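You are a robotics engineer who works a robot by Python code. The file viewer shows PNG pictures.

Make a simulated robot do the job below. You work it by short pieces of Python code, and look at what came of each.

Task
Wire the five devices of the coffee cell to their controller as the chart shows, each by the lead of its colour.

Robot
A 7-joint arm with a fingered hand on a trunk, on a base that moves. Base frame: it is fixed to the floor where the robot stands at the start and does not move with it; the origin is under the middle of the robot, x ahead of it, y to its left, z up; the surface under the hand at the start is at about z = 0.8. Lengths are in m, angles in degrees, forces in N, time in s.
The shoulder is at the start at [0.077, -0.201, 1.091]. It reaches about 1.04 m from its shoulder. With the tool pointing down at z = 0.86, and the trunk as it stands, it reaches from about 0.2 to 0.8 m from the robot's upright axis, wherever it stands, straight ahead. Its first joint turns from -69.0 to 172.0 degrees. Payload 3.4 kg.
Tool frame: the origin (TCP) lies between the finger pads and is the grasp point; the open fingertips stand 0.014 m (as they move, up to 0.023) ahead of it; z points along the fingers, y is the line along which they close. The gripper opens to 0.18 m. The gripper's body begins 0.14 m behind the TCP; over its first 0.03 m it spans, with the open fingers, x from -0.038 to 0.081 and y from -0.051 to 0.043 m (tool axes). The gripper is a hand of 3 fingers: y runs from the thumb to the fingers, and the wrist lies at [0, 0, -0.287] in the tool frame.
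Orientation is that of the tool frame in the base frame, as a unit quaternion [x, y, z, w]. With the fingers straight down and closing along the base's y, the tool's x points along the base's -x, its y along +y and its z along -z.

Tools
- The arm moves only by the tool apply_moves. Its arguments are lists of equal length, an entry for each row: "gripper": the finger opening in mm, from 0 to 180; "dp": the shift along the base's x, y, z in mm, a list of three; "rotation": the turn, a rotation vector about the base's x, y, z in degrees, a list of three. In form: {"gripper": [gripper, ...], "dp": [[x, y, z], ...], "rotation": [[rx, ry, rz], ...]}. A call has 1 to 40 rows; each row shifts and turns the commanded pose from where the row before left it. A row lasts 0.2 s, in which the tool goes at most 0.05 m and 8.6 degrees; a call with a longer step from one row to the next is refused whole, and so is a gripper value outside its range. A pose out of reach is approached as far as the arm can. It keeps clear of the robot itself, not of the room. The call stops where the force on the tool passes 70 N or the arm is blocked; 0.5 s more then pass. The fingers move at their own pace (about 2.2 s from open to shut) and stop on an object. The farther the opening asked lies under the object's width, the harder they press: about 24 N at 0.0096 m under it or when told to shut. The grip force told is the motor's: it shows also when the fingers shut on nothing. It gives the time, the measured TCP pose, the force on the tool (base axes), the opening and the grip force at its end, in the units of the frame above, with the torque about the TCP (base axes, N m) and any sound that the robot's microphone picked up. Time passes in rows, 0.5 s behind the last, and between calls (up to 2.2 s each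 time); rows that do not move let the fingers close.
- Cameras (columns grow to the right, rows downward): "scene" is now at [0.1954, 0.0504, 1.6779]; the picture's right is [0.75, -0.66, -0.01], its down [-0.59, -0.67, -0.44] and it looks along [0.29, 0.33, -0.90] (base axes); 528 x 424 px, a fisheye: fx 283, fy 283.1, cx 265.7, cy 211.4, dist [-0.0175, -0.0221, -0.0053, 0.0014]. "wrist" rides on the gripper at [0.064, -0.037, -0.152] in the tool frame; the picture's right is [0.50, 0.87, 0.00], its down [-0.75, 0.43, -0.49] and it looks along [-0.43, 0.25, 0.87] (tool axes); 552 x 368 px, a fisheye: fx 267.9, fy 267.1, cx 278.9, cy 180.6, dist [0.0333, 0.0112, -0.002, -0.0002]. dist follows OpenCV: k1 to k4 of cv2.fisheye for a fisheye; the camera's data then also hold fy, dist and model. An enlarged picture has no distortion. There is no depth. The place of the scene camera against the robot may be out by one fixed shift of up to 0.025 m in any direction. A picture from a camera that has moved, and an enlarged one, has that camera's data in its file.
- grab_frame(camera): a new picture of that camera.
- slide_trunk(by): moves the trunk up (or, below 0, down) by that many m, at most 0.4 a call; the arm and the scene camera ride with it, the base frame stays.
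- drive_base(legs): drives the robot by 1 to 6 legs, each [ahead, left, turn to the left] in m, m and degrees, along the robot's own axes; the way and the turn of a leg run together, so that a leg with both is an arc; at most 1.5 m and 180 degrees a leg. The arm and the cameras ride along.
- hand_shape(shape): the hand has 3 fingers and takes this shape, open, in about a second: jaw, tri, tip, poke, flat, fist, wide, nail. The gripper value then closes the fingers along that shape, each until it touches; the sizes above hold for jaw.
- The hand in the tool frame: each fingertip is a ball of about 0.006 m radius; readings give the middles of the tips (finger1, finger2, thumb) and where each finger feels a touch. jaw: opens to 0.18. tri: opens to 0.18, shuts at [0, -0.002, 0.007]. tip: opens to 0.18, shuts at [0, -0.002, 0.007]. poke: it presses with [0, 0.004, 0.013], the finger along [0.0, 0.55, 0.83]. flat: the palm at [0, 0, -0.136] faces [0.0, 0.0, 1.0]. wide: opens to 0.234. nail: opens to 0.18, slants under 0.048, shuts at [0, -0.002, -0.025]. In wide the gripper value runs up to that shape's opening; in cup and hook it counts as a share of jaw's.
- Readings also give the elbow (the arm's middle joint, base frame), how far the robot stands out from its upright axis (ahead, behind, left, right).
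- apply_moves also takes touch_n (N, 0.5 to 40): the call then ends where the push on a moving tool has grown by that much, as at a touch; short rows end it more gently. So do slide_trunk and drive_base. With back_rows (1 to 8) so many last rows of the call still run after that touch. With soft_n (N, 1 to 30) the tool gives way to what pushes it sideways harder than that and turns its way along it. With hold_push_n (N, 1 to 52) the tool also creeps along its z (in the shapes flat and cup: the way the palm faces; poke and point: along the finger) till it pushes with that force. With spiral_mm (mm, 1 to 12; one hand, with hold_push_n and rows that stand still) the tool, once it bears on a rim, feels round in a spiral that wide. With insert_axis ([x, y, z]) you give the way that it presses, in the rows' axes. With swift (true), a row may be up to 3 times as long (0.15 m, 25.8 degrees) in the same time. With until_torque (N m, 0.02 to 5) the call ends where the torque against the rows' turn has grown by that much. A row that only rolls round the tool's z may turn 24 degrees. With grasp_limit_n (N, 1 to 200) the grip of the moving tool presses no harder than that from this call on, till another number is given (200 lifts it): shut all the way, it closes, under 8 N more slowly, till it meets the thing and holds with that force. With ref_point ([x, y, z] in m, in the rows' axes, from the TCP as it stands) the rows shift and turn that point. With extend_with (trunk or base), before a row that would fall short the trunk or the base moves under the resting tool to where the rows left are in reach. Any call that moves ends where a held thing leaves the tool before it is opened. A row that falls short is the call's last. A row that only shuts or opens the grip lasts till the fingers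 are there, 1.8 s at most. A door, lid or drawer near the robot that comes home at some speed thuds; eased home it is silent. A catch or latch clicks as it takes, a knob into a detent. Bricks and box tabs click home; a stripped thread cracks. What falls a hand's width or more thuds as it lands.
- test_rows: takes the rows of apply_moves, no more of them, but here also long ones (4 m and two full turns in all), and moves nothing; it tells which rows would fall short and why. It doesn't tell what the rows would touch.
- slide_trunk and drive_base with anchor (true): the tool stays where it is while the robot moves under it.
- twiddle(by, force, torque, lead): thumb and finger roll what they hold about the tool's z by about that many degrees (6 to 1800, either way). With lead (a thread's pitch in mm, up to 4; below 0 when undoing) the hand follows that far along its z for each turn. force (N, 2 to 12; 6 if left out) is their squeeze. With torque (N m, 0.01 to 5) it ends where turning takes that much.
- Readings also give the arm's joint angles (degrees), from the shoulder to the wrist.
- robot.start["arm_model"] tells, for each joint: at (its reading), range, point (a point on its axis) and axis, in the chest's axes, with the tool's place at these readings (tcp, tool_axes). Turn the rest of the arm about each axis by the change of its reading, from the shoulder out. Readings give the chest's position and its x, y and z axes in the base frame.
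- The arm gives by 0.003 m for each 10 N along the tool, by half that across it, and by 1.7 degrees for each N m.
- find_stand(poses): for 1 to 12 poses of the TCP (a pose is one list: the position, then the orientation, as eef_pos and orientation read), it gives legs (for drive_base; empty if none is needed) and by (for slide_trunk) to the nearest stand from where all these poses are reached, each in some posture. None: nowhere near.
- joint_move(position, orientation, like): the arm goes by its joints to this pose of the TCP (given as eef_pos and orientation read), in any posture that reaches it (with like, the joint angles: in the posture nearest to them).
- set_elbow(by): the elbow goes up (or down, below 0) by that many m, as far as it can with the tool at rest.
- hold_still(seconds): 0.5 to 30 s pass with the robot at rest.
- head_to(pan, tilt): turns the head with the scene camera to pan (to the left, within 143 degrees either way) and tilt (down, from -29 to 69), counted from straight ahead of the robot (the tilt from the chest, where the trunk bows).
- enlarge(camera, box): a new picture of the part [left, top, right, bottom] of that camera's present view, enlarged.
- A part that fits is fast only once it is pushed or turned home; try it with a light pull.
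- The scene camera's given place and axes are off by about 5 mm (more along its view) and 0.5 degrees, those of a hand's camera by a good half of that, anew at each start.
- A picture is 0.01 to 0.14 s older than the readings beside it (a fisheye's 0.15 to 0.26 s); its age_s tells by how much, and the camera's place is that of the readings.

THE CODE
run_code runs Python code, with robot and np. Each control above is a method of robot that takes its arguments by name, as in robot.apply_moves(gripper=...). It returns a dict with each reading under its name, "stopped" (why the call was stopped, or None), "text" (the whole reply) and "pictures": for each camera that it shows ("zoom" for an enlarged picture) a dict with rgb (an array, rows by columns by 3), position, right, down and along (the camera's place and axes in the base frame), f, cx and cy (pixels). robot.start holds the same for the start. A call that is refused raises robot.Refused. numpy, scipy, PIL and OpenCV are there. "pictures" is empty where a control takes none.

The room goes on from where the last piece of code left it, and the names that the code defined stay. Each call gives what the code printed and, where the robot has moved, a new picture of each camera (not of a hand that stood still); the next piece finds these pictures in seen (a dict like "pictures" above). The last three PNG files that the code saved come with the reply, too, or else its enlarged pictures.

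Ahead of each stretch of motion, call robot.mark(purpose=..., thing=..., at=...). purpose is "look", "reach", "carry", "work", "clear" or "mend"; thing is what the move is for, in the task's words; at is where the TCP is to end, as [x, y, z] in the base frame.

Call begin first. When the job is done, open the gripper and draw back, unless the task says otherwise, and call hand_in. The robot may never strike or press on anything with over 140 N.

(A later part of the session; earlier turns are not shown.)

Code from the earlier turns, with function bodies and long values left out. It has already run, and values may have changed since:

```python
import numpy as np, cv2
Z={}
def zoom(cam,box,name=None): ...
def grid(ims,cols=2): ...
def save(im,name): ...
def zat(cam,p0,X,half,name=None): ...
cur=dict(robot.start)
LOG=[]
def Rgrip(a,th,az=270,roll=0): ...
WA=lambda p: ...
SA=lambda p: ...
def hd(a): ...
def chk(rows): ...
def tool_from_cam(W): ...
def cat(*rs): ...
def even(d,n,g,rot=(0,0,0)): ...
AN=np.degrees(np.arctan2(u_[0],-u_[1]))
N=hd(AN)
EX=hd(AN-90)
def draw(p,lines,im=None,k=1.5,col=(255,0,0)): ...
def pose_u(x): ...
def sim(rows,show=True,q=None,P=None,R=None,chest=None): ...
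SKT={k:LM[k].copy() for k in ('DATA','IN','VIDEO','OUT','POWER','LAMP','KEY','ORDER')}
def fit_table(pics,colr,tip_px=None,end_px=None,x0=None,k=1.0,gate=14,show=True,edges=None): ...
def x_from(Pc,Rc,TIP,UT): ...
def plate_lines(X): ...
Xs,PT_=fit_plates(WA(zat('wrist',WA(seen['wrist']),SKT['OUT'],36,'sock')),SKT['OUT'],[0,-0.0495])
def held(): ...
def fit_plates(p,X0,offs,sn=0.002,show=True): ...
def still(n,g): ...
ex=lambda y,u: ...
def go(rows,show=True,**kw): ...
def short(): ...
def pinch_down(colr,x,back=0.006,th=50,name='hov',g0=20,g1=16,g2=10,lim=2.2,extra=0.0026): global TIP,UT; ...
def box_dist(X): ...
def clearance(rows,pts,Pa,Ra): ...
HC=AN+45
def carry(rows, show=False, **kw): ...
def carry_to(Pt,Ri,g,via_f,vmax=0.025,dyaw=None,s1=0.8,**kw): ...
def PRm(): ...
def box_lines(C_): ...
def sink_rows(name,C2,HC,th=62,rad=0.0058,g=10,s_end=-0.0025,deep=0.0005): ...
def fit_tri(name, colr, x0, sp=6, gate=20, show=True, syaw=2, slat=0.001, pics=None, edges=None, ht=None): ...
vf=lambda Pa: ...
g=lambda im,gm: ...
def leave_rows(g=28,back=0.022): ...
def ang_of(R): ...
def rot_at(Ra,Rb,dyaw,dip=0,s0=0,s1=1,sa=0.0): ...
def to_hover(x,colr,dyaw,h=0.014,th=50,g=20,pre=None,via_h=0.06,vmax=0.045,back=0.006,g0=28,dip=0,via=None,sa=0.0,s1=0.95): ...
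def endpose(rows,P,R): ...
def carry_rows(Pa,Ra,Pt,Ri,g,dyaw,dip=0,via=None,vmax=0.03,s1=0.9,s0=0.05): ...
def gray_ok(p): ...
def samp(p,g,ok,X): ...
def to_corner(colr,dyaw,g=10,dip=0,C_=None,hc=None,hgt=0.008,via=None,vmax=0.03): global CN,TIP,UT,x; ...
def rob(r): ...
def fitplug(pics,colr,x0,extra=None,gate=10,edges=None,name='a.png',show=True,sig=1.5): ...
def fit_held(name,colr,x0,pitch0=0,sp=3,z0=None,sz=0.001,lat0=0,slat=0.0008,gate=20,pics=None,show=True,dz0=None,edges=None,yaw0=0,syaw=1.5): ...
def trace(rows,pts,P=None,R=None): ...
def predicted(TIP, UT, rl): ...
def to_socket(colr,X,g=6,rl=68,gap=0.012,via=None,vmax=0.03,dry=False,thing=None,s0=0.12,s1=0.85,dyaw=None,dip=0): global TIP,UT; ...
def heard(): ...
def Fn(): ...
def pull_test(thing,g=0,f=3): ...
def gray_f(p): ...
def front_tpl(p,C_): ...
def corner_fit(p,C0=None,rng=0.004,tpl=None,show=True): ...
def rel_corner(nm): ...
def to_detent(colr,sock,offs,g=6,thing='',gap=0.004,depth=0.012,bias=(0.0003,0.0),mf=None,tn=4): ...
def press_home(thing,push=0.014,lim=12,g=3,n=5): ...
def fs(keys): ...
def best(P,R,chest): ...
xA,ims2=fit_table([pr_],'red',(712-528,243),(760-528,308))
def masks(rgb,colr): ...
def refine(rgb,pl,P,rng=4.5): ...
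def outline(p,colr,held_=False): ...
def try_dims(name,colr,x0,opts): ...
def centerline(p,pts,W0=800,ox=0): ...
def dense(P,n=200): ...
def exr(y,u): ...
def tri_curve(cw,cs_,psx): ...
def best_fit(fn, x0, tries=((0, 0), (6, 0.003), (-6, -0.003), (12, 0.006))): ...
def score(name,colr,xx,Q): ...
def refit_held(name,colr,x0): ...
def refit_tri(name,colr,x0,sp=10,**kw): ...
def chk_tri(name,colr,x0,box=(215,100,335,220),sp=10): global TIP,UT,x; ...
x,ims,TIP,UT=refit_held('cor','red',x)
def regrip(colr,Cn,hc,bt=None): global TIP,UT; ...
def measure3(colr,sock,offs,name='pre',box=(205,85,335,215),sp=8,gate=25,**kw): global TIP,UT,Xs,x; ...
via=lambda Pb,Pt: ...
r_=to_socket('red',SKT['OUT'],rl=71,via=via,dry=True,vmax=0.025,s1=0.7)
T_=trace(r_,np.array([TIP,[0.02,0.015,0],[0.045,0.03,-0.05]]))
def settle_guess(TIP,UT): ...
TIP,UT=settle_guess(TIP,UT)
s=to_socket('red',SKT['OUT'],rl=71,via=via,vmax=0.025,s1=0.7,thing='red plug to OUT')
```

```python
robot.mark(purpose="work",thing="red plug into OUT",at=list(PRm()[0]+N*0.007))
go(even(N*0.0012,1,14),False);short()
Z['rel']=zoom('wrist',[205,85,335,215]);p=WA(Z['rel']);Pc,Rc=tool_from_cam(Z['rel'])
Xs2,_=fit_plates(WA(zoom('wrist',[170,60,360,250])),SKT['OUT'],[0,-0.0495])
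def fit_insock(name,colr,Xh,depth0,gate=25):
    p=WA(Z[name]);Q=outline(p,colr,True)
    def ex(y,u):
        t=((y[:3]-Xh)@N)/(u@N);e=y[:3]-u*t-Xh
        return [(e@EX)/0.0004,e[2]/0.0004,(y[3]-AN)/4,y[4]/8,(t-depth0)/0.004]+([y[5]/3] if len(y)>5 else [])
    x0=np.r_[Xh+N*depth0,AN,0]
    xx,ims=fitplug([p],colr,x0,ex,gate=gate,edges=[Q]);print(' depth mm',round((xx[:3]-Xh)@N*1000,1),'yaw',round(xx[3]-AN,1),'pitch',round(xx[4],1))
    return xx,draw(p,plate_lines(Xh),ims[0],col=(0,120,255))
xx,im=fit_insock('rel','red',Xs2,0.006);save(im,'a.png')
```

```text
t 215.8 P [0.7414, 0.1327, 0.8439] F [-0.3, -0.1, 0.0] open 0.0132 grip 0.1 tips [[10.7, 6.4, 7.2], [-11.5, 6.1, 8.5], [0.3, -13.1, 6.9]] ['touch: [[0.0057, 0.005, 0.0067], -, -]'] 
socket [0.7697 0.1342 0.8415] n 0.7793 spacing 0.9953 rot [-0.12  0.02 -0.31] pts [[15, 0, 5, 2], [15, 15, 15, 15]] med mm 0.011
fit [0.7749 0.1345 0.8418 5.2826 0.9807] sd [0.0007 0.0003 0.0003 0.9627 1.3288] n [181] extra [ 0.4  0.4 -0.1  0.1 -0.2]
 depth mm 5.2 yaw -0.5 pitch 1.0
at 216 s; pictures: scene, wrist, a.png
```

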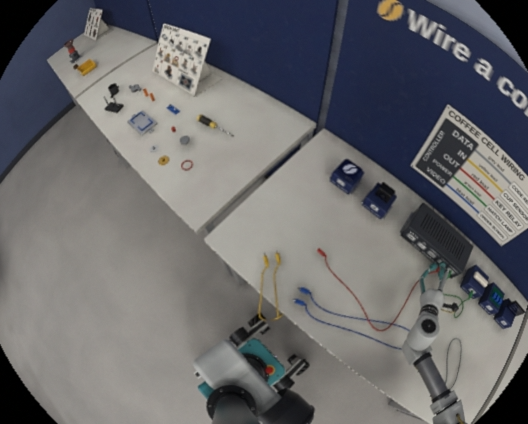

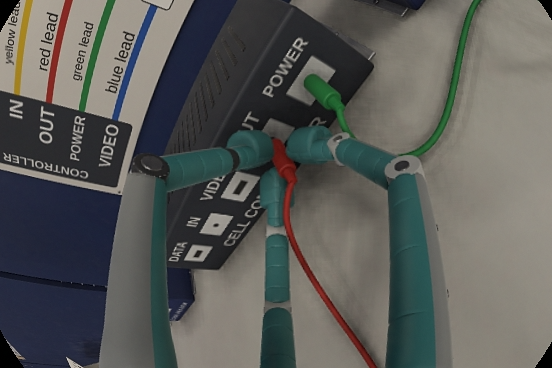

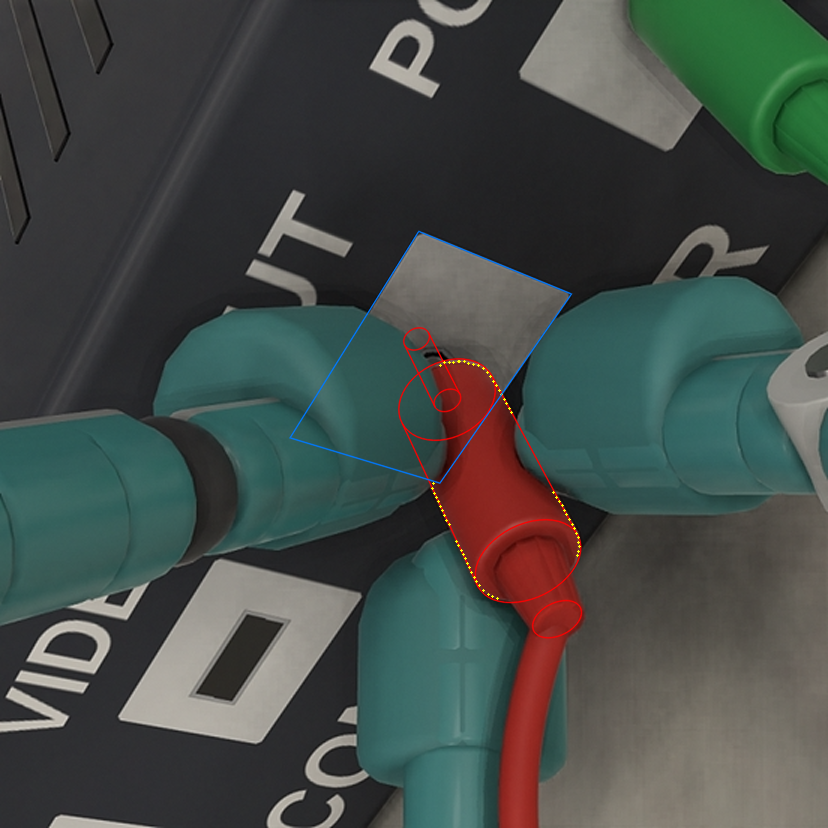

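```python
def recentre(name,xx,bt):
    Pc,Rc=tool_from_cam(Z[name]);u,_=pose_u(xx);want=xx[:3]-u*bt-[0,0,0.0008];d=want-(Pc+Rc.apply([0.0008,-0.0007,0.007]))
    print('shift fwd,right,up',np.round([d@N*1000,d@EX*1000,d[2]*1000],1));return d
d=recentre('rel',xx,0.0305)
go(cat(even(d,1,14),still(1,6)),False,grasp_limit_n=8);short()
if held():
    h=press_home("red plug into OUT",push=0.018,n=6);print(h)
    if h and held(): pull_test("the red plug in OUT",g=3)
Z['in2']=zoom('wrist',[205,85,335,215]);Xs2,_=fit_plates(WA(zoom('wrist',[170,60,360,250])),SKT['OUT'],[0,-0.0495]);xx,im=fit_insock('in2','red',Xs2,0.011);save(im,'a.png')
```

```text
shift fwd,right,up [-2.9  1.6 -2.8]
 t 216.9 P [0.7397, 0.1325, 0.8435] F [0.7, 0.1, 0.7] open 0.011 grip 8.3 tips [[10.4, 4.1, 7.1], [-8.7, 5.3, 7.4], [-0.1, -9.6, 6.8]] ['touch: [[0.0062, 0.0026, 0.0062], [-0.0063, 0.0029, 0.0056], [-0.0002, -0.0054, 0.0077]]'] 
 t 218.7 P [0.7547, 0.1342, 0.8472] F [-7.2, -3.2, 10.6] open 0.0094 grip 11.7 tips [[8.2, -0.9, 4.9], [-8.0, -2.8, 4.8], [-0.1, -2.2, 3.9]] ['touch: [[0.0044, 0.0016, 0.0092], [-0.0057, 0.0001, 0.0085], [-0.001, -0.0009, 0.0053]]'] 
[]
socket [0.7719 0.1343 0.8407] n 0.7815 spacing 0.9961 rot [-0.13  0.06 -0.35] pts [[2, 0, 1, 0], [6, 15, 15, 7]] med mm 0.011
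fit [0.7773 0.1347 0.8408 6.7158 3.7477] sd [0.0008 0.0004 0.0005 1.3456 1.9786] n [162] extra [ 0.6 -0.5  0.2  0.5 -1.4]
 depth mm 5.3 yaw 0.9 pitch 3.7
at 219 s; pictures: scene, wrist, a.png
```

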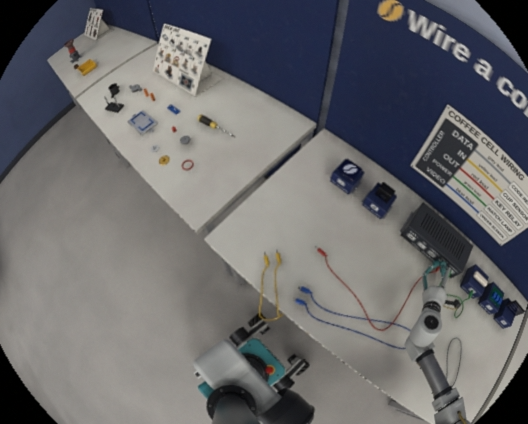

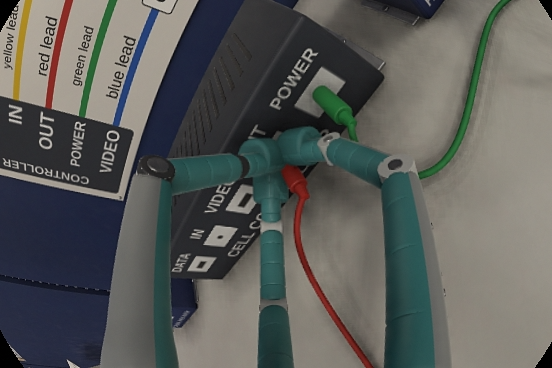

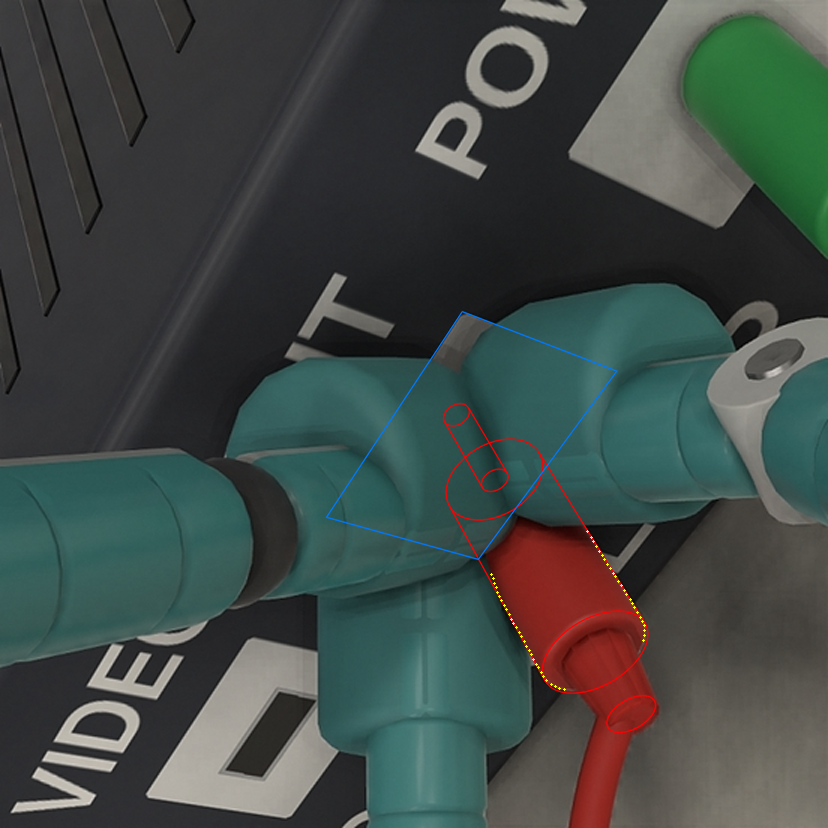

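```python
Pa,Ra=PRm();a0,t0,_=ang_of(Ra);Rg=Rgrip(AN,80);rv=np.degrees((Rg*Ra.inv()).as_rotvec())
robot.mark(purpose="mend",thing="red plug in OUT, pushed by its rear shoulder",at=list(Pa-N*0.028))
rows=cat(even(-N*0.004+[0,0,0.001],1,20),still(1,20),even(-N*0.026+[0,0,-0.003],3,20,rv),still(1,20))
if chk(rows):
    sim(rows);go(rows,False);short();print(cur['joint angles'])
    Z['sh']=zoom('wrist',[205,85,335,215]);Xs2,_=fit_plates(WA(zoom('wrist',[170,60,360,250])),SKT['OUT'],[0,-0.0495]);xx,im=fit_insock('sh','red',Xs2,0.0055);save(im,'a.png')
```

```text
6 rows: every row is in reach
err 0.0 max step [6. 1. 3. 1. 9. 4. 4.] 
 min [  81.   60. -120.  115.  -33.  -57.  -75.] 
 max [  99.   61. -110.  116.   -9.  -45.  -63.] 
 end [  81.   60. -110.  115.  -33.  -57.  -64.]
 t 220.4 P [0.7275, 0.1296, 0.8405] F [-0.5, -0.8, 0.2] open 0.0223 grip 0.1 tips [[15.2, 9.5, 6.3], [-15.0, 9.2, 6.3], [0.9, -16.7, 7.3]] [] 
[88.6, 58.7, -118.7, 116.3, -32.1, -59.8, -60.6]
socket [0.7702 0.1343 0.8403] n 0.7798 spacing 0.9967 rot [-0.15 -0.04 -0.34] pts [[15, 2, 6, 7], [15, 15, 15, 15]] med mm 0.008
fit [0.7756 0.1347 0.8406 6.5343 2.0853] sd [0.0009 0.0003 0.0003 0.8292 0.9425] n [202] extra [ 0.7  0.1  0.2  0.3 -0. ]
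 depth mm 5.4 yaw 0.8 pitch 2.1
at 220 s; pictures: scene, wrist, a.png
```

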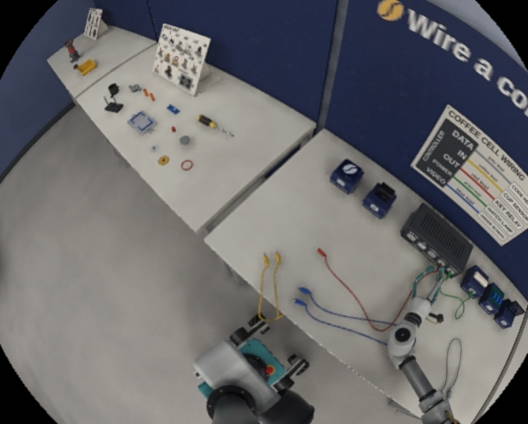

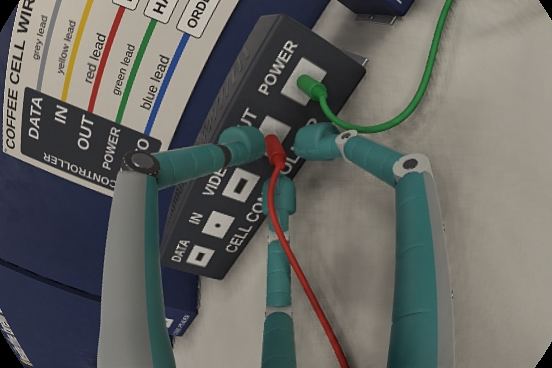

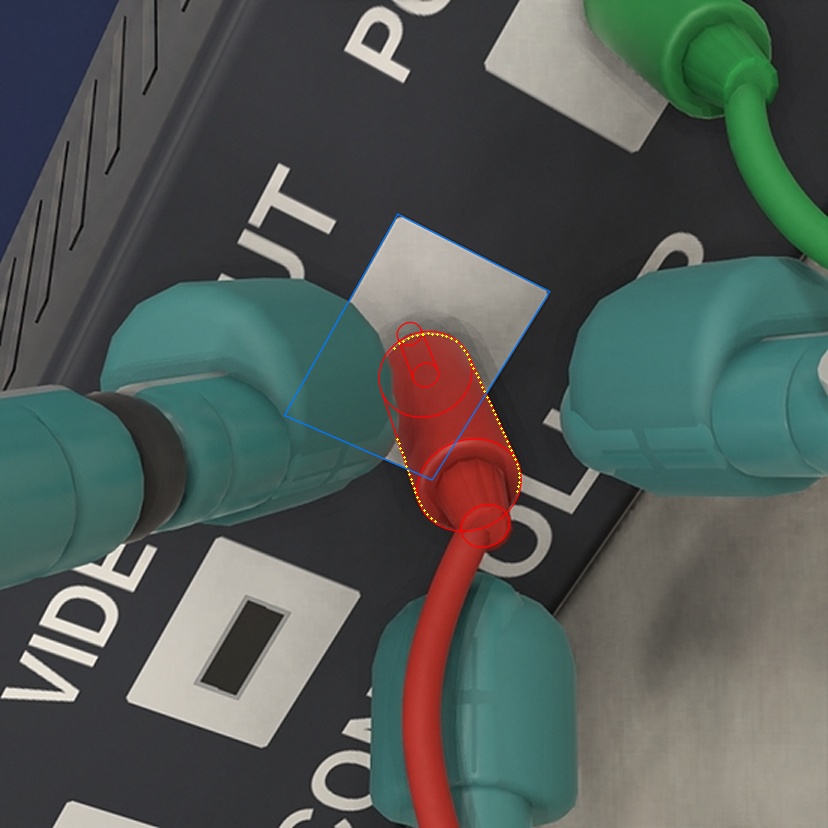

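```python
def recentre(name,xx,bt,low=0.0003):
    Pc,Rc=tool_from_cam(Z[name]);u,_=pose_u(xx);want=xx[:3]-u*bt-[0,0,low];d=want-(Pc+Rc.apply([0.0005,-0.0005,0.007]))
    print('shift fwd,right,up',np.round([d@N*1000,d@EX*1000,d[2]*1000],1));return d
d=recentre('sh',xx,0.0455)
go(cat(even(d,1,14),still(1,2)),False,grasp_limit_n=6);short()
Z['sh2']=zoom('wrist',[225,100,335,210]);save(Z['sh2']['rgb'],'b.png')
Pa,_=PRm();robot.mark(purpose="work",thing="red plug into OUT",at=list(Pa+N*0.009))
go(even(N*0.018,6,2),False,touch_n=24);short();print('travel',(PRm()[0]-Pa)@N*1000)
Z['in2']=zoom('wrist',[205,85,335,215]);Xs2,_=fit_plates(WA(zoom('wrist',[170,60,360,250])),SKT['OUT'],[0,-0.0495]);save(draw(WA(Z['in2']),plate_lines(Xs2)),'a.png')
```

```text
shift fwd,right,up [-3.6  0.3 -0.8]
 t 222.0 P [0.7241, 0.1295, 0.8417] F [-0.3, 1.0, 0.4] open 0.0009 grip 4.4 tips [[5.5, 3.7, 7.1], [-7.6, 5.5, 8.2], [0.0, -7.5, 6.7]] ['touch: [[0.0028, 0.0015, 0.008], [-0.0028, 0.0026, 0.0082], [0.0002, -0.0026, 0.0085]]'] 
 t 223.9 P [0.7266, 0.1314, 0.8403] F [-8.0, -1.2, 3.7] open 0.0031 grip 5.9 tips [[5.6, 4.5, 7.4], [-6.9, 6.8, 8.2], [1.5, -5.8, 6.1]] ['touch: [[0.0032, 0.0036, 0.0063], [-0.003, 0.0026, 0.0084], [-0.0006, -0.0049, 0.0099]]'] stopped in row 6: the force on the tool changed by as much as was asked; the commanded pose now lies on the row's line, as far along as the tool got
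travel 3.084947405053161
socket [0.7708 0.1344 0.8411] n 0.7805 spacing 0.9977 rot [-0.09  0.01 -0.28] pts [[15, 0, 9, 6], [3, 15, 8, 15]] med mm 0.01
at 224 s; pictures: scene, wrist, b.png, a.png
```

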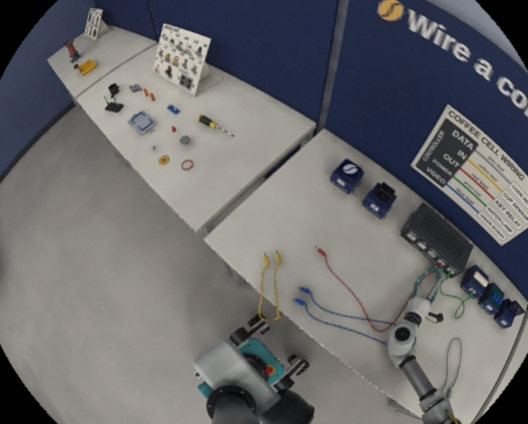

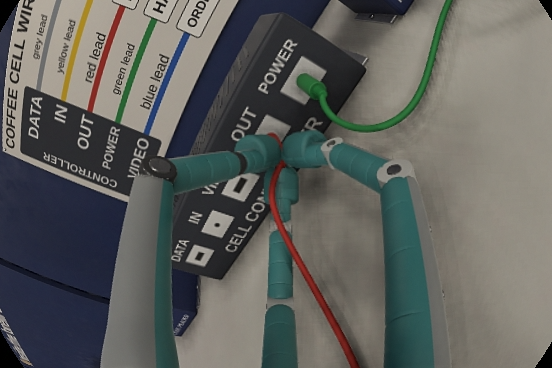

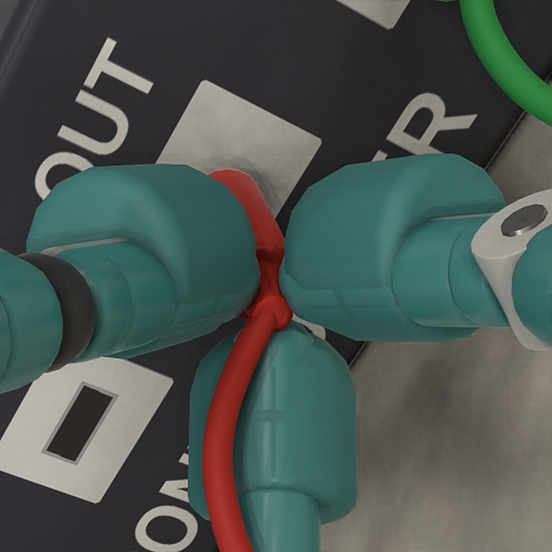

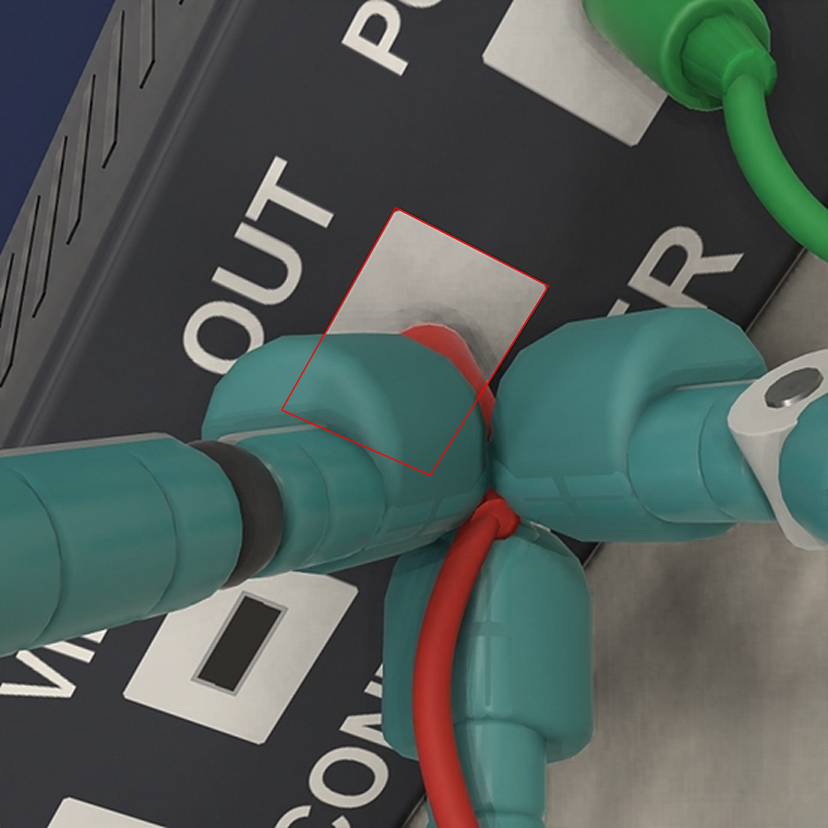

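```python
s0=SA(seen['scene']);b=zat('scene',s0,SKT['OUT']-N*0.02,14,'out_s');a=zoom('wrist',[250,115,300,165])
ps=SA(b)
save(grid([cv2.resize(g(b['rgb'],0.8),(800,800),interpolation=cv2.INTER_CUBIC),cv2.resize(a['rgb'],(800,800),interpolation=cv2.INTER_CUBIC)]),'a.png')
save(grid([cv2.resize(Z['rel']['rgb'][180:330,230:380],(750,750),interpolation=cv2.INTER_CUBIC),cv2.resize(Z['sh']['rgb'][180:330,210:360],(750,750),interpolation=cv2.INTER_CUBIC)]),'b.png')
for l in LOG[-12:]:
    print(l.get('clock'),l.get('ft_force'),l.get('moment'),l.get('heard'),l.get('stopped'))
```

```text
207.0 [0.3, 0.2, 0.2] [0.03, -0.03, -0.04] None None
208.6 [0.9, 0.4, 2.1] [0.0, -0.01, -0.04] None None
209.1 [0.5, 0.9, 1.5] [0.06, -0.02, 0.03] None None
212.3 [-0.6, -1.3, 0.5] [-0.02, 0.0, -0.03] None None
213.4 [-0.3, 1.1, -0.8] [0.02, -0.01, -0.01] None None
215.0 [2.3, 0.9, -0.4] [0.0, -0.02, -0.05] None stopped in row 6: the force on the tool changed by as much as was asked; the commanded pose now lies on the row's line, as far along as the tool got
215.8 [-0.3, -0.1, 0.0] [0.01, 0.03, -0.01] None None
216.9 [0.7, 0.1, 0.7] [-0.01, 0.0, -0.05] None None
218.7 [-7.2, -3.2, 10.6] [0.0, -0.01, -0.01] None None
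220.4 [-0.5, -0.8, 0.2] [0.02, 0.01, 0.01] None None
222.0 [-0.3, 1.0, 0.4] [0.0, -0.04, 0.0] None None
223.9 [-8.0, -1.2, 3.7] [0.01, -0.08, -0.01] None stopped in row 6: the force on the tool changed by as much as was asked; the commanded pose now lies on the row's line, as far along as the tool got
at 224 s; pictures: a.png, b.png
```

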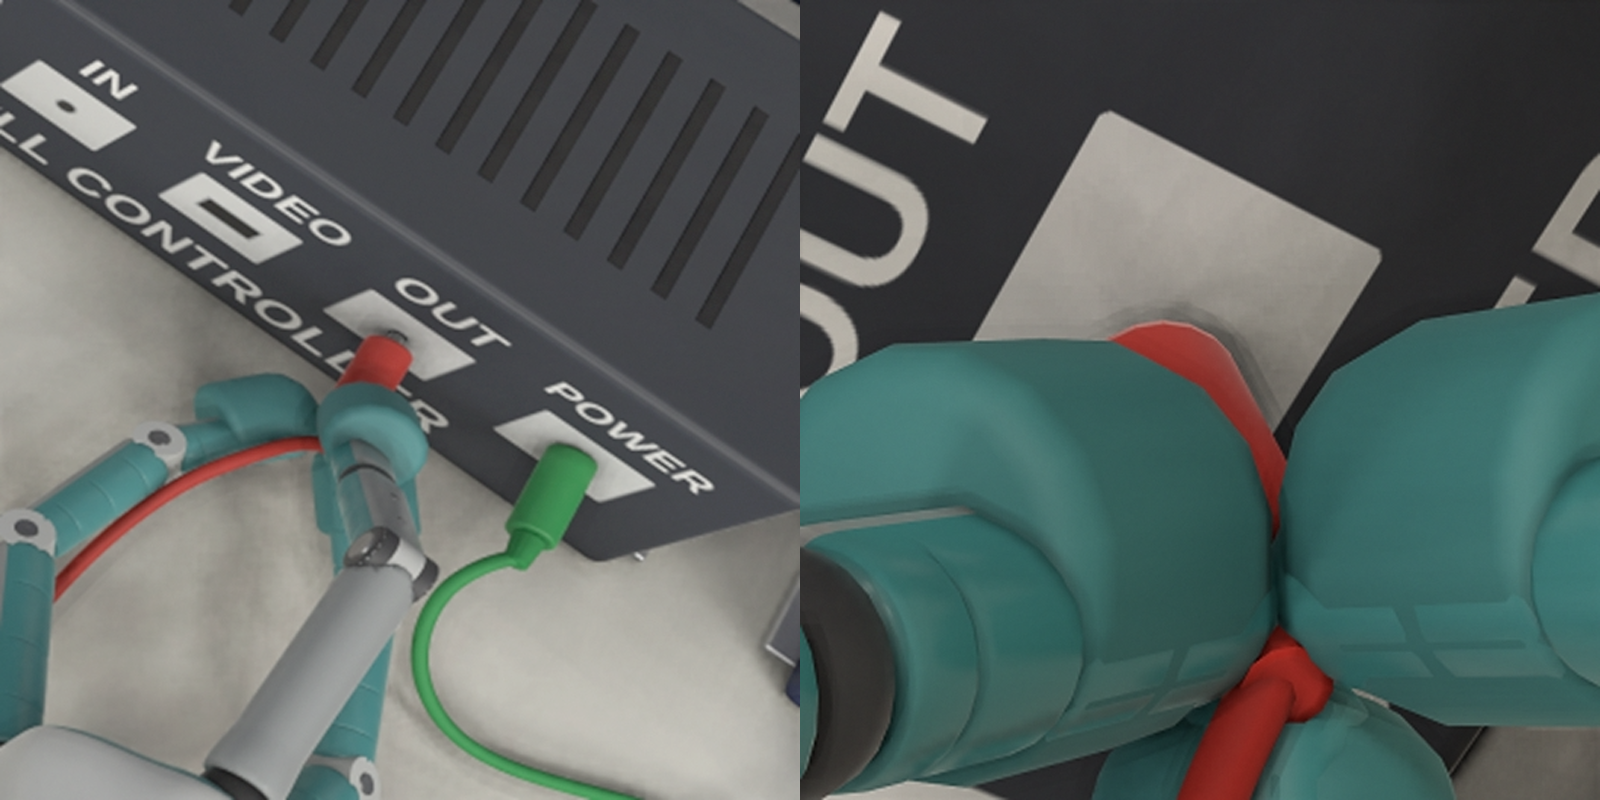

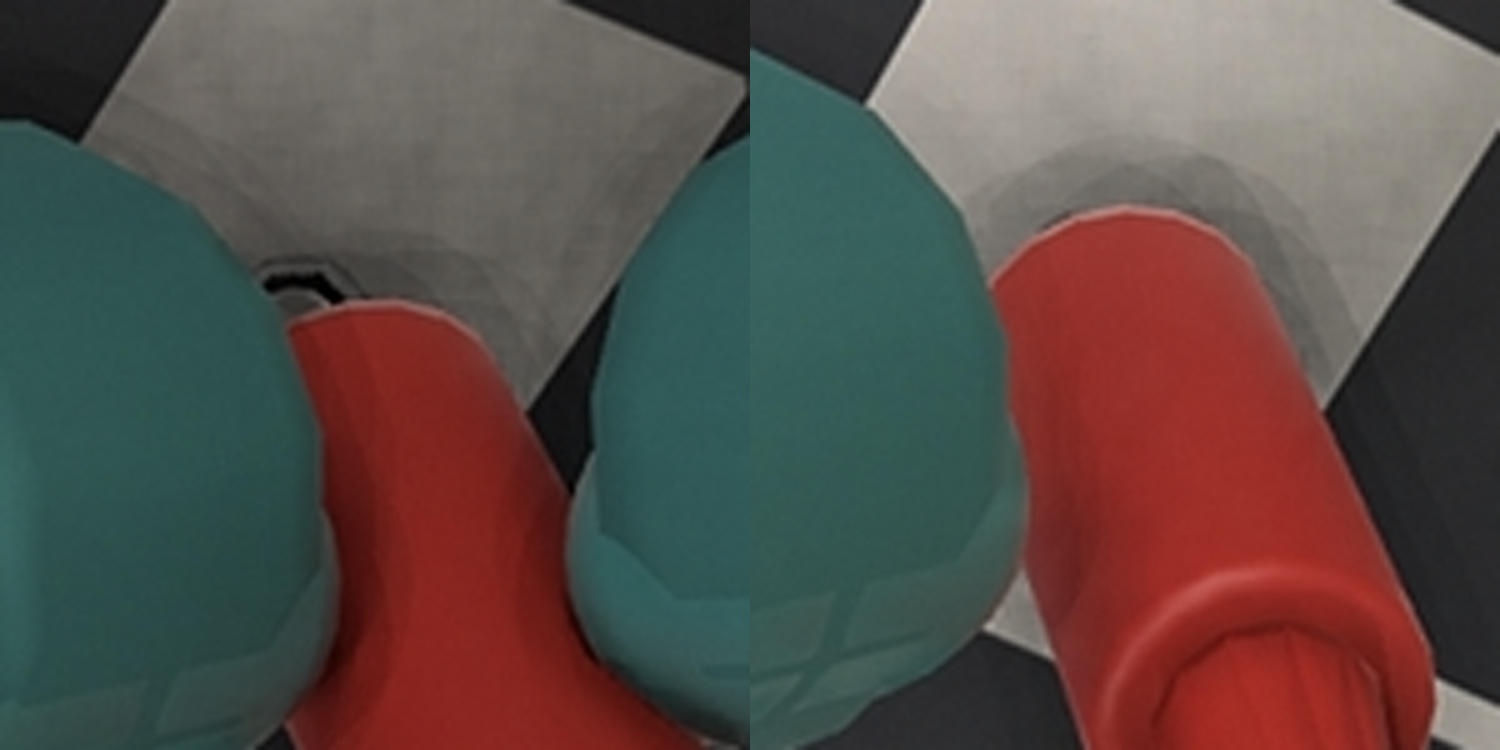

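```python
def Fl():
    F=np.array(cur.get('mean force',cur['ft_force']));return np.array([F@N,F@EX,F[2]])
def push_null(g,fmax=22,step=0.004,n=6,klat=1800,ff=(0,0.2),first=None):
    P0=PRm()[0]
    for i in range(n):
        F=Fl();ds=min(step,(fmax+F[0])/1700) if not(i==0 and first is not None) else first
        lat=np.clip(F[1:]/klat,-0.0025,0.0025)+np.array(ff)*max(ds,0)
        go(cat(even(N*ds+EX*lat[0]+[0,0,lat[1]],1,g),still(2,g)),False)
        print('step',np.round([ds*1000,*lat*1000],1),'F fwd,right,up',np.round(Fl(),1),'travel',round((PRm()[0]-P0)@N*1000,1),'tips',(np.array(cur['fingertips'])*1000).round(1).tolist(),cur.get('touch'),heard(),cur['stopped'] or '')
        if heard() or cur['stopped']: return True
        if -Fl()[0]>fmax-2 and np.abs(Fl()[1:]).max()<0.8: return False
    return False
robot.mark(purpose="work",thing="red plug into OUT",at=list(PRm()[0]+N*0.007))
r=push_null(2,fmax=20,n=4,first=0.001)
Z['in2']=zoom('wrist',[205,85,335,215]);b=zat('scene',SA(seen['scene']),SKT['OUT']-N*0.02,14,'out_s')
save(grid([cv2.resize(g(b['rgb'],0.8),(800,800),interpolation=cv2.INTER_CUBIC),cv2.resize(Z['in2']['rgb'],(800,800),interpolation=cv2.INTER_CUBIC)]),'a.png')
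```

```text
step [1.  0.2 2.3] F fwd,right,up [-9.3  0.2  1.5] travel 0.7 tips [[5.6, 4.5, 7.4], [-6.9, 6.8, 8.2], [1.5, -5.8, 6.1]] [[0.0035, 0.0031, 0.0061], [-0.0022, 0.0036, 0.0078], [-0.0004, -0.003, 0.0087]] [] 
step [4.  0.1 1.6] F fwd,right,up [-10.2   0.1   0.2] travel 5.0 tips [[5.6, 4.5, 7.4], [-6.9, 6.8, 8.2], [1.5, -5.8, 6.1]] [[0.0029, 0.0038, 0.0067], [-0.0035, 0.0046, 0.0076], [0.0006, -0.0026, 0.0086]] ['heard: snap']
at 225 s; pictures: scene, wrist, a.png
```

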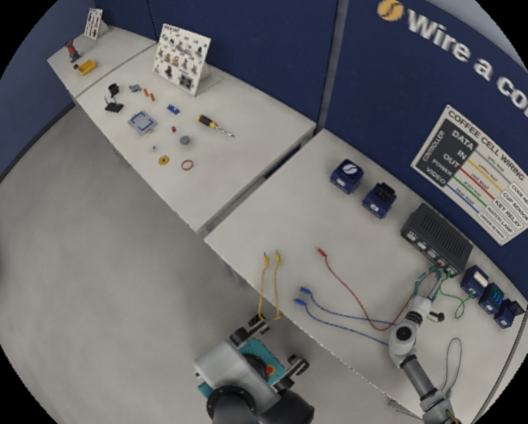

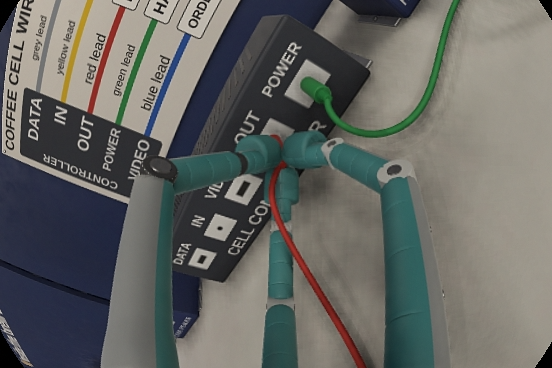

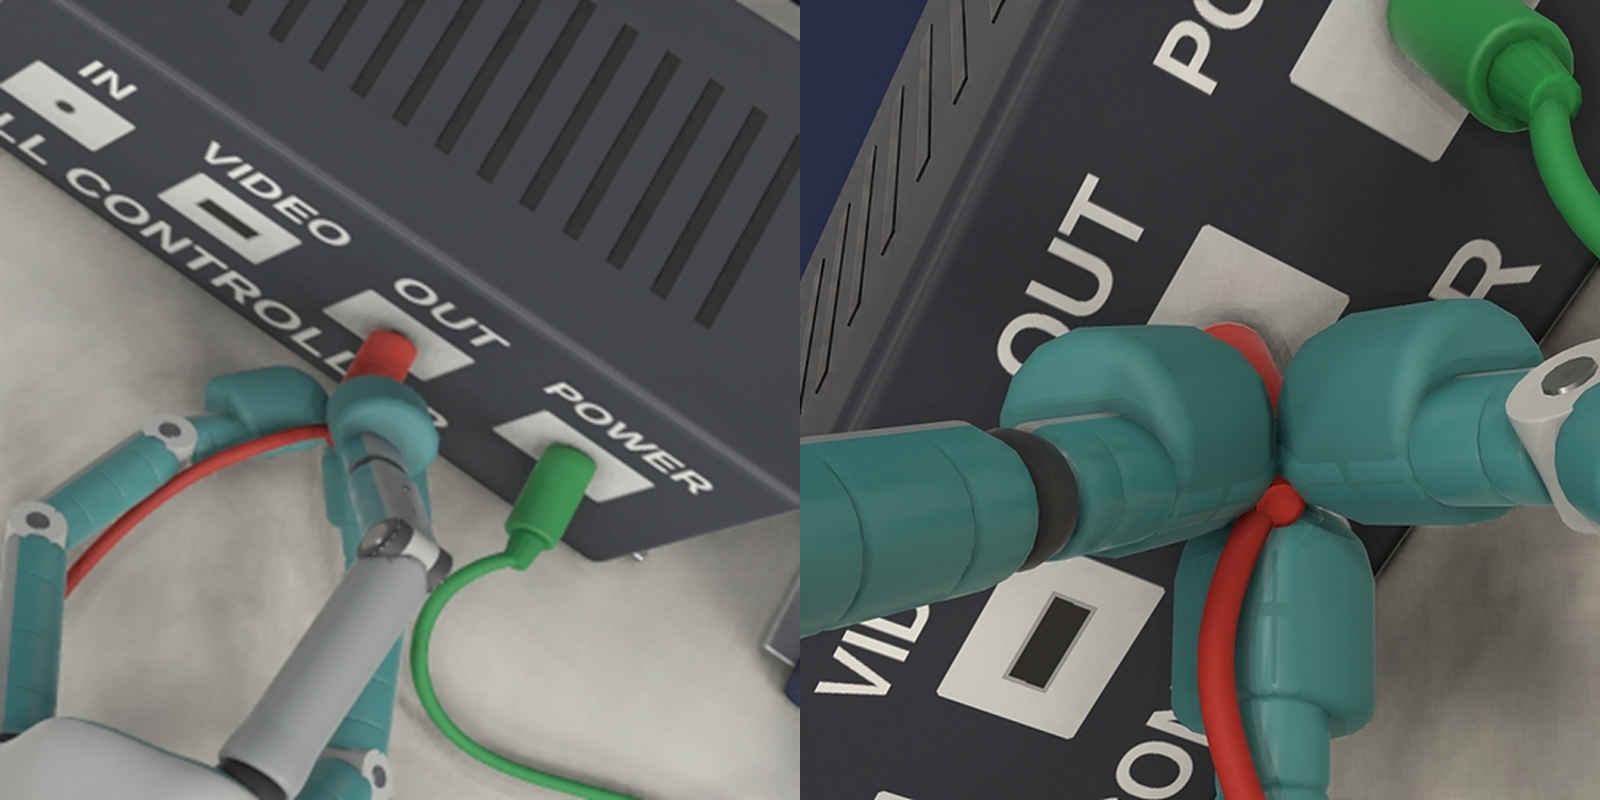

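```python
r=push_null(2,fmax=17,n=1,step=0.0035,ff=(0,0.1))
Z['in2']=zoom('wrist',[205,85,335,215]);b=zat('scene',SA(seen['scene']),SKT['OUT']-N*0.02,14,'out_s')
save(grid([cv2.resize(g(b['rgb'],0.8),(800,800),interpolation=cv2.INTER_CUBIC),cv2.resize(Z['in2']['rgb'],(800,800),interpolation=cv2.INTER_CUBIC)]),'a.png')
```

```text
step [3.5 0.1 0.5] F fwd,right,up [-12.3   0.    0.5] travel 0.7 tips [[5.6, 4.5, 7.4], [-6.9, 6.8, 8.2], [-0.1, -3.8, 5.9]] [[0.0024, 0.0034, 0.0067], [-0.0047, 0.0043, 0.0088], [0.0011, -0.0028, 0.0095]] []
at 226 s; pictures: scene, wrist, a.png
```

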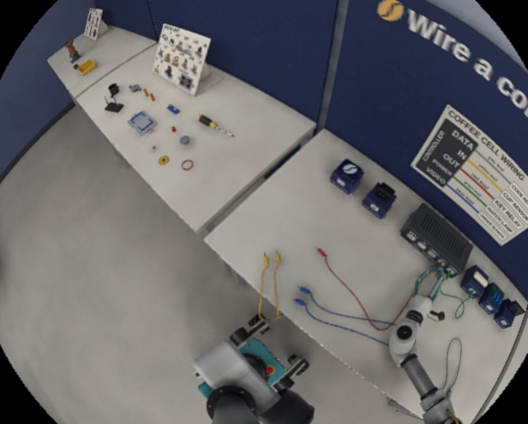

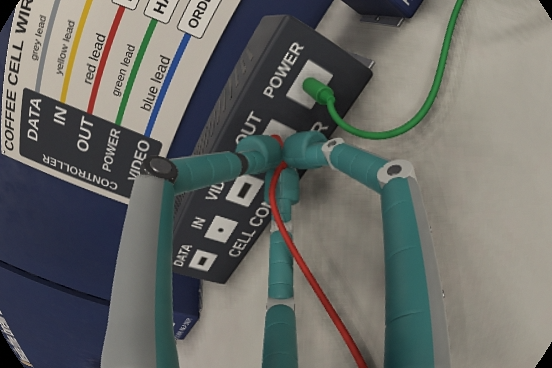

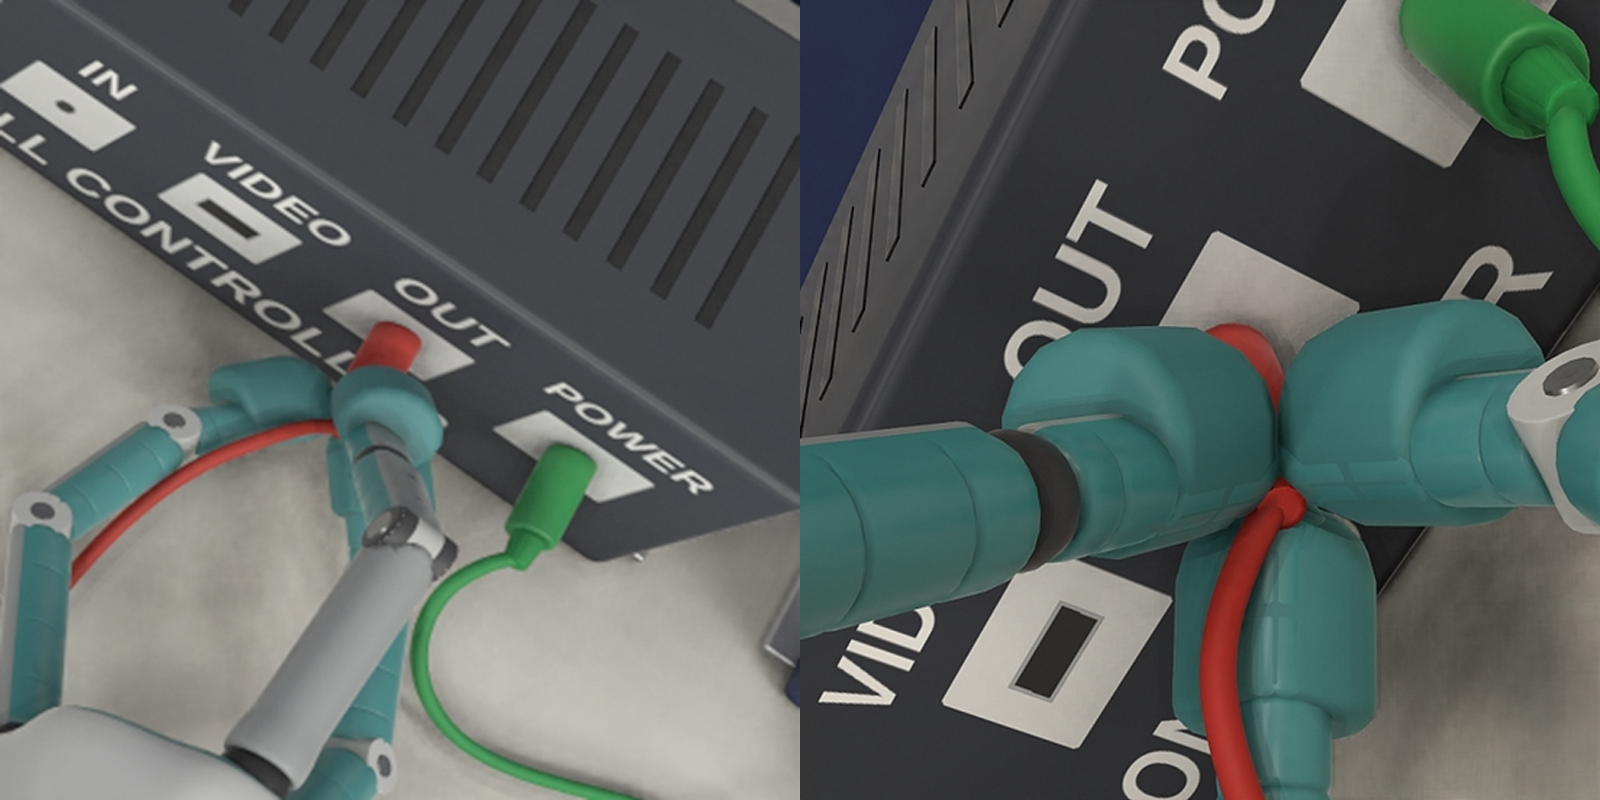

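```python
r=push_null(2,fmax=19,n=1,step=0.003,ff=(0,0.1))
b=zat('scene',SA(seen['scene']),SKT['OUT']-N*0.02,14,'out_s2')
ims=[]
for nm,sk in (('g1done','POWER'),('g2done','LAMP')):
    Xh,_=fit_plates(WA(Z[nm]),SKT[sk],[0,-0.0495] if sk=='POWER' else [0]);xx,im=fit_insock(nm,'green',Xh,0.009);ims.append(im)
save(grid(ims),'b.png');save(cv2.resize(g(b['rgb'],0.8),(800,800),interpolation=cv2.INTER_CUBIC),'a.png')
```

```text
step [3.  0.  0.6] F fwd,right,up [-18.9  -0.    0.6] travel 0.4 tips [[6.4, 6.1, 7.4], [-7.1, 6.9, 8.1], [-0.1, -4.0, 4.8]] [[0.0039, 0.0041, 0.0079], [-0.004, 0.0056, 0.0083], [-0.0002, -0.0015, 0.009]] [] 
socket [0.7752 0.0848 0.8398] n 0.7798 spacing 0.9999 rot [-0.05 -0.05 -0.03] pts [[15, 6, 9, 7], [13, 15, 14, 15]] med mm 0.01
fit [0.7839 0.0859 0.84   8.2145 1.4831] sd [0.0007 0.0003 0.0003 0.7338 1.076 ] n [255] extra [ 0.3 -0.1  0.6  0.2 -0. ]
 depth mm 8.8 yaw 2.4 pitch 1.5
socket [ 0.7898 -0.0443  0.8409] n 0.7814 spacing 1.0 rot [-0.07 -0.02 -0.03] pts [[15, 6, 8, 7]] med mm 0.006
fit [ 0.7989 -0.0431  0.8409  7.5523 -0.6408] sd [0.0007 0.0003 0.0003 0.8029 1.1218] n [250] extra [ 0.1  0.2  0.4 -0.1  0. ]
 depth mm 9.2 yaw 1.8 pitch -0.6
at 227 s; pictures: scene, wrist, b.png, a.png
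```

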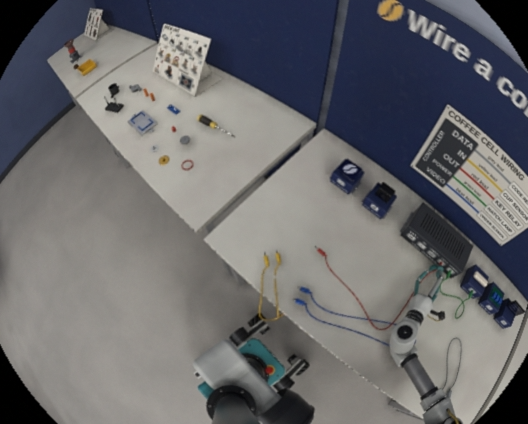

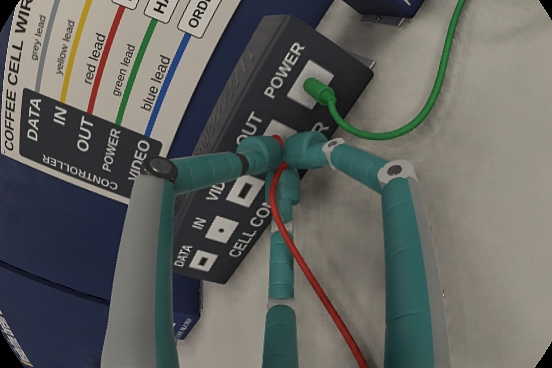

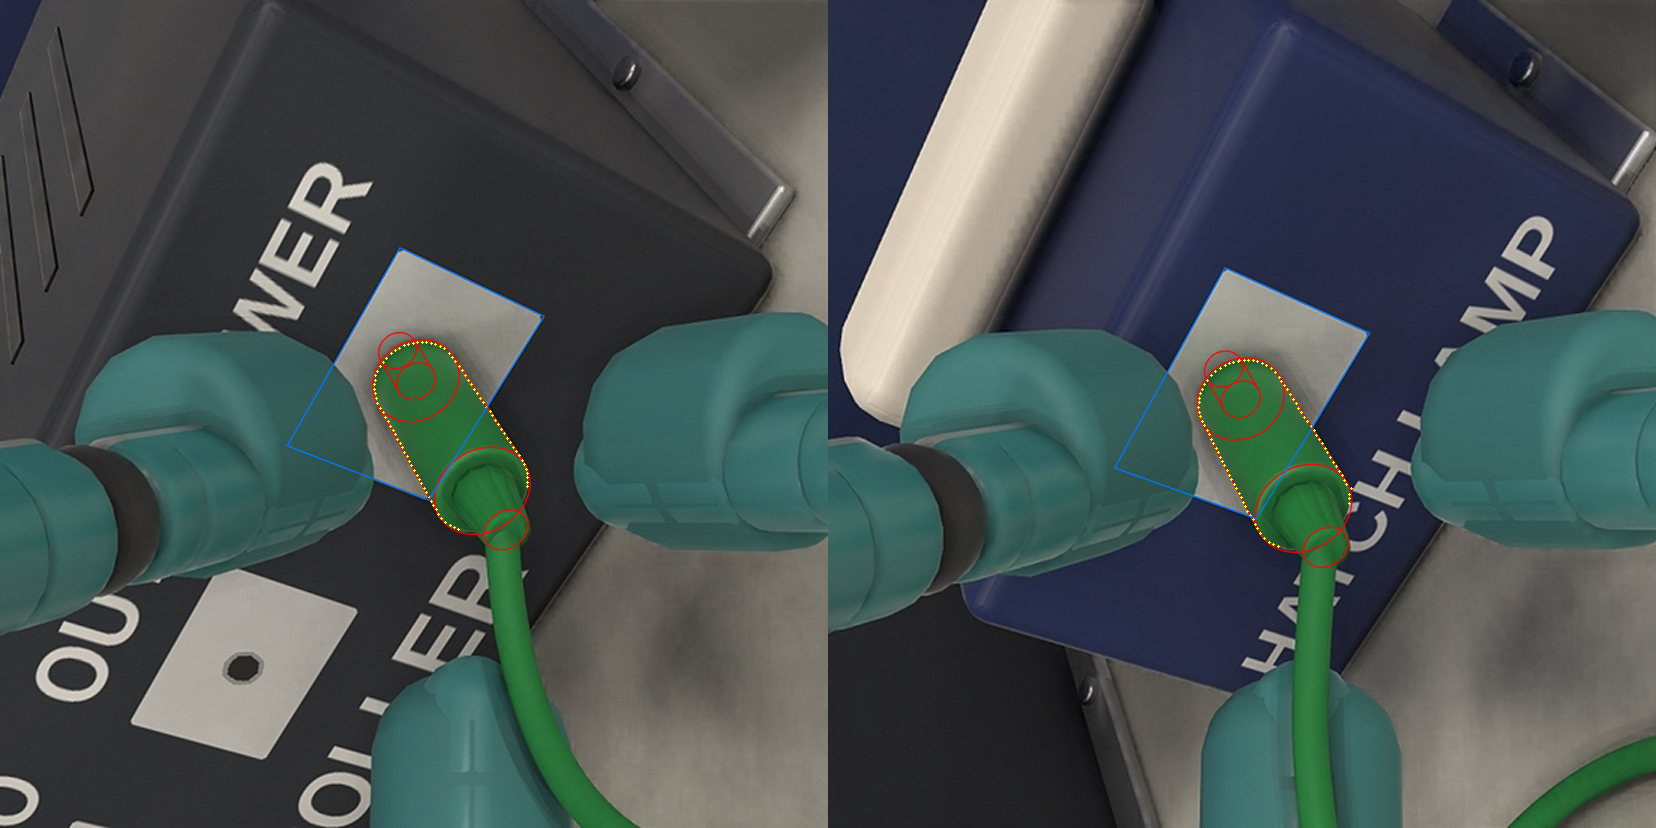

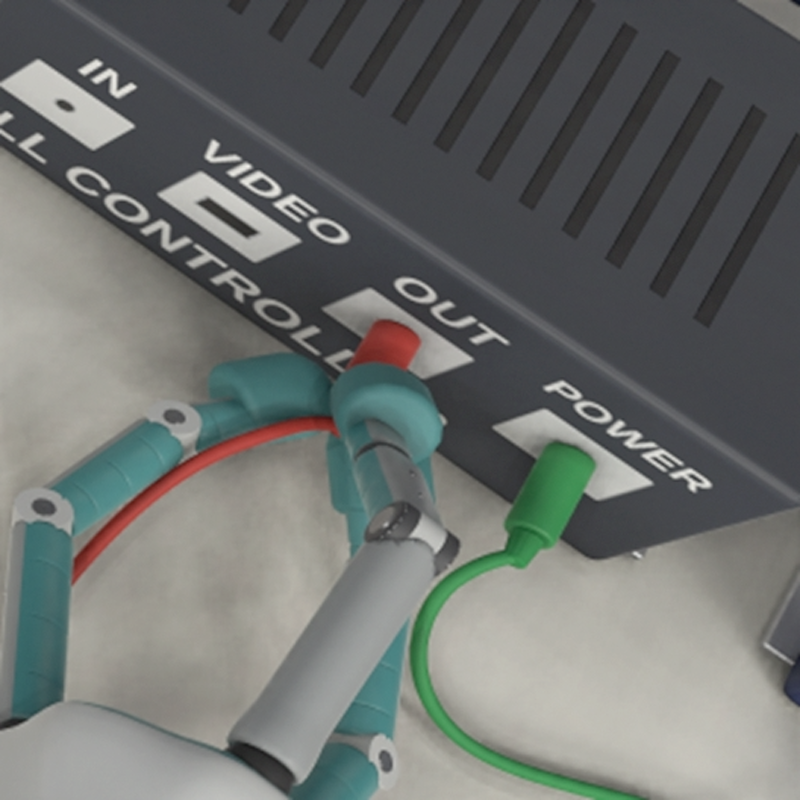

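```python
def pull_test(thing,g=0,f=2.5,k=1.9,down=0.0):
    Pa,_=PRm();robot.mark(purpose="work",thing="light pull on "+thing,at=list(Pa-N*0.002))
    d=(max(0,-Fn())+f)/k/1000
    go(cat(even(-N*d+[0,0,-down],3,g),still(2,g)),False);short();print('pull',round(Fn(),1),'drawn back',round(d*1000,1),'tool moved',round((PRm()[0]-Pa)@N*1000,1))
pull_test("the red plug in OUT",g=2,down=0.003)
s0=SA(robot.grab_frame(camera='scene')['pictures']['scene']);b=zat('scene',s0,xA[:3]-hd(82)*0.02,18,'redA');ps=SA(b)
xA2,ims=fit_table([ps],'red',x0=xA,gate=40);save(ims[0],'a.png')
```

```text
t 228.3 P [0.7317, 0.1316, 0.8432] F [1.0, 0.9, 0.0] open 0.0008 grip 6.2 tips [[7.3, 4.4, 7.0], [-7.2, 5.0, 7.7], [0.0, -5.5, 6.5]] ['mean force: [0.85, 1.49, 1.05]', 'touch: [[0.0019, 0.0019, 0.0084], [-0.0034, 0.0022, 0.0081], [-0.0002, -0.0027, 0.0084]]'] 
pull 1.0 drawn back 11.2 tool moved -2.2
fit [ 0.4896  0.5043  0.8058 93.9247 -0.0001] sd [0.0006 0.0003 0.0003 1.247  0.1   ] n [116] extra [-0. -0.]
at 228 s; pictures: scene, wrist, a.png
```

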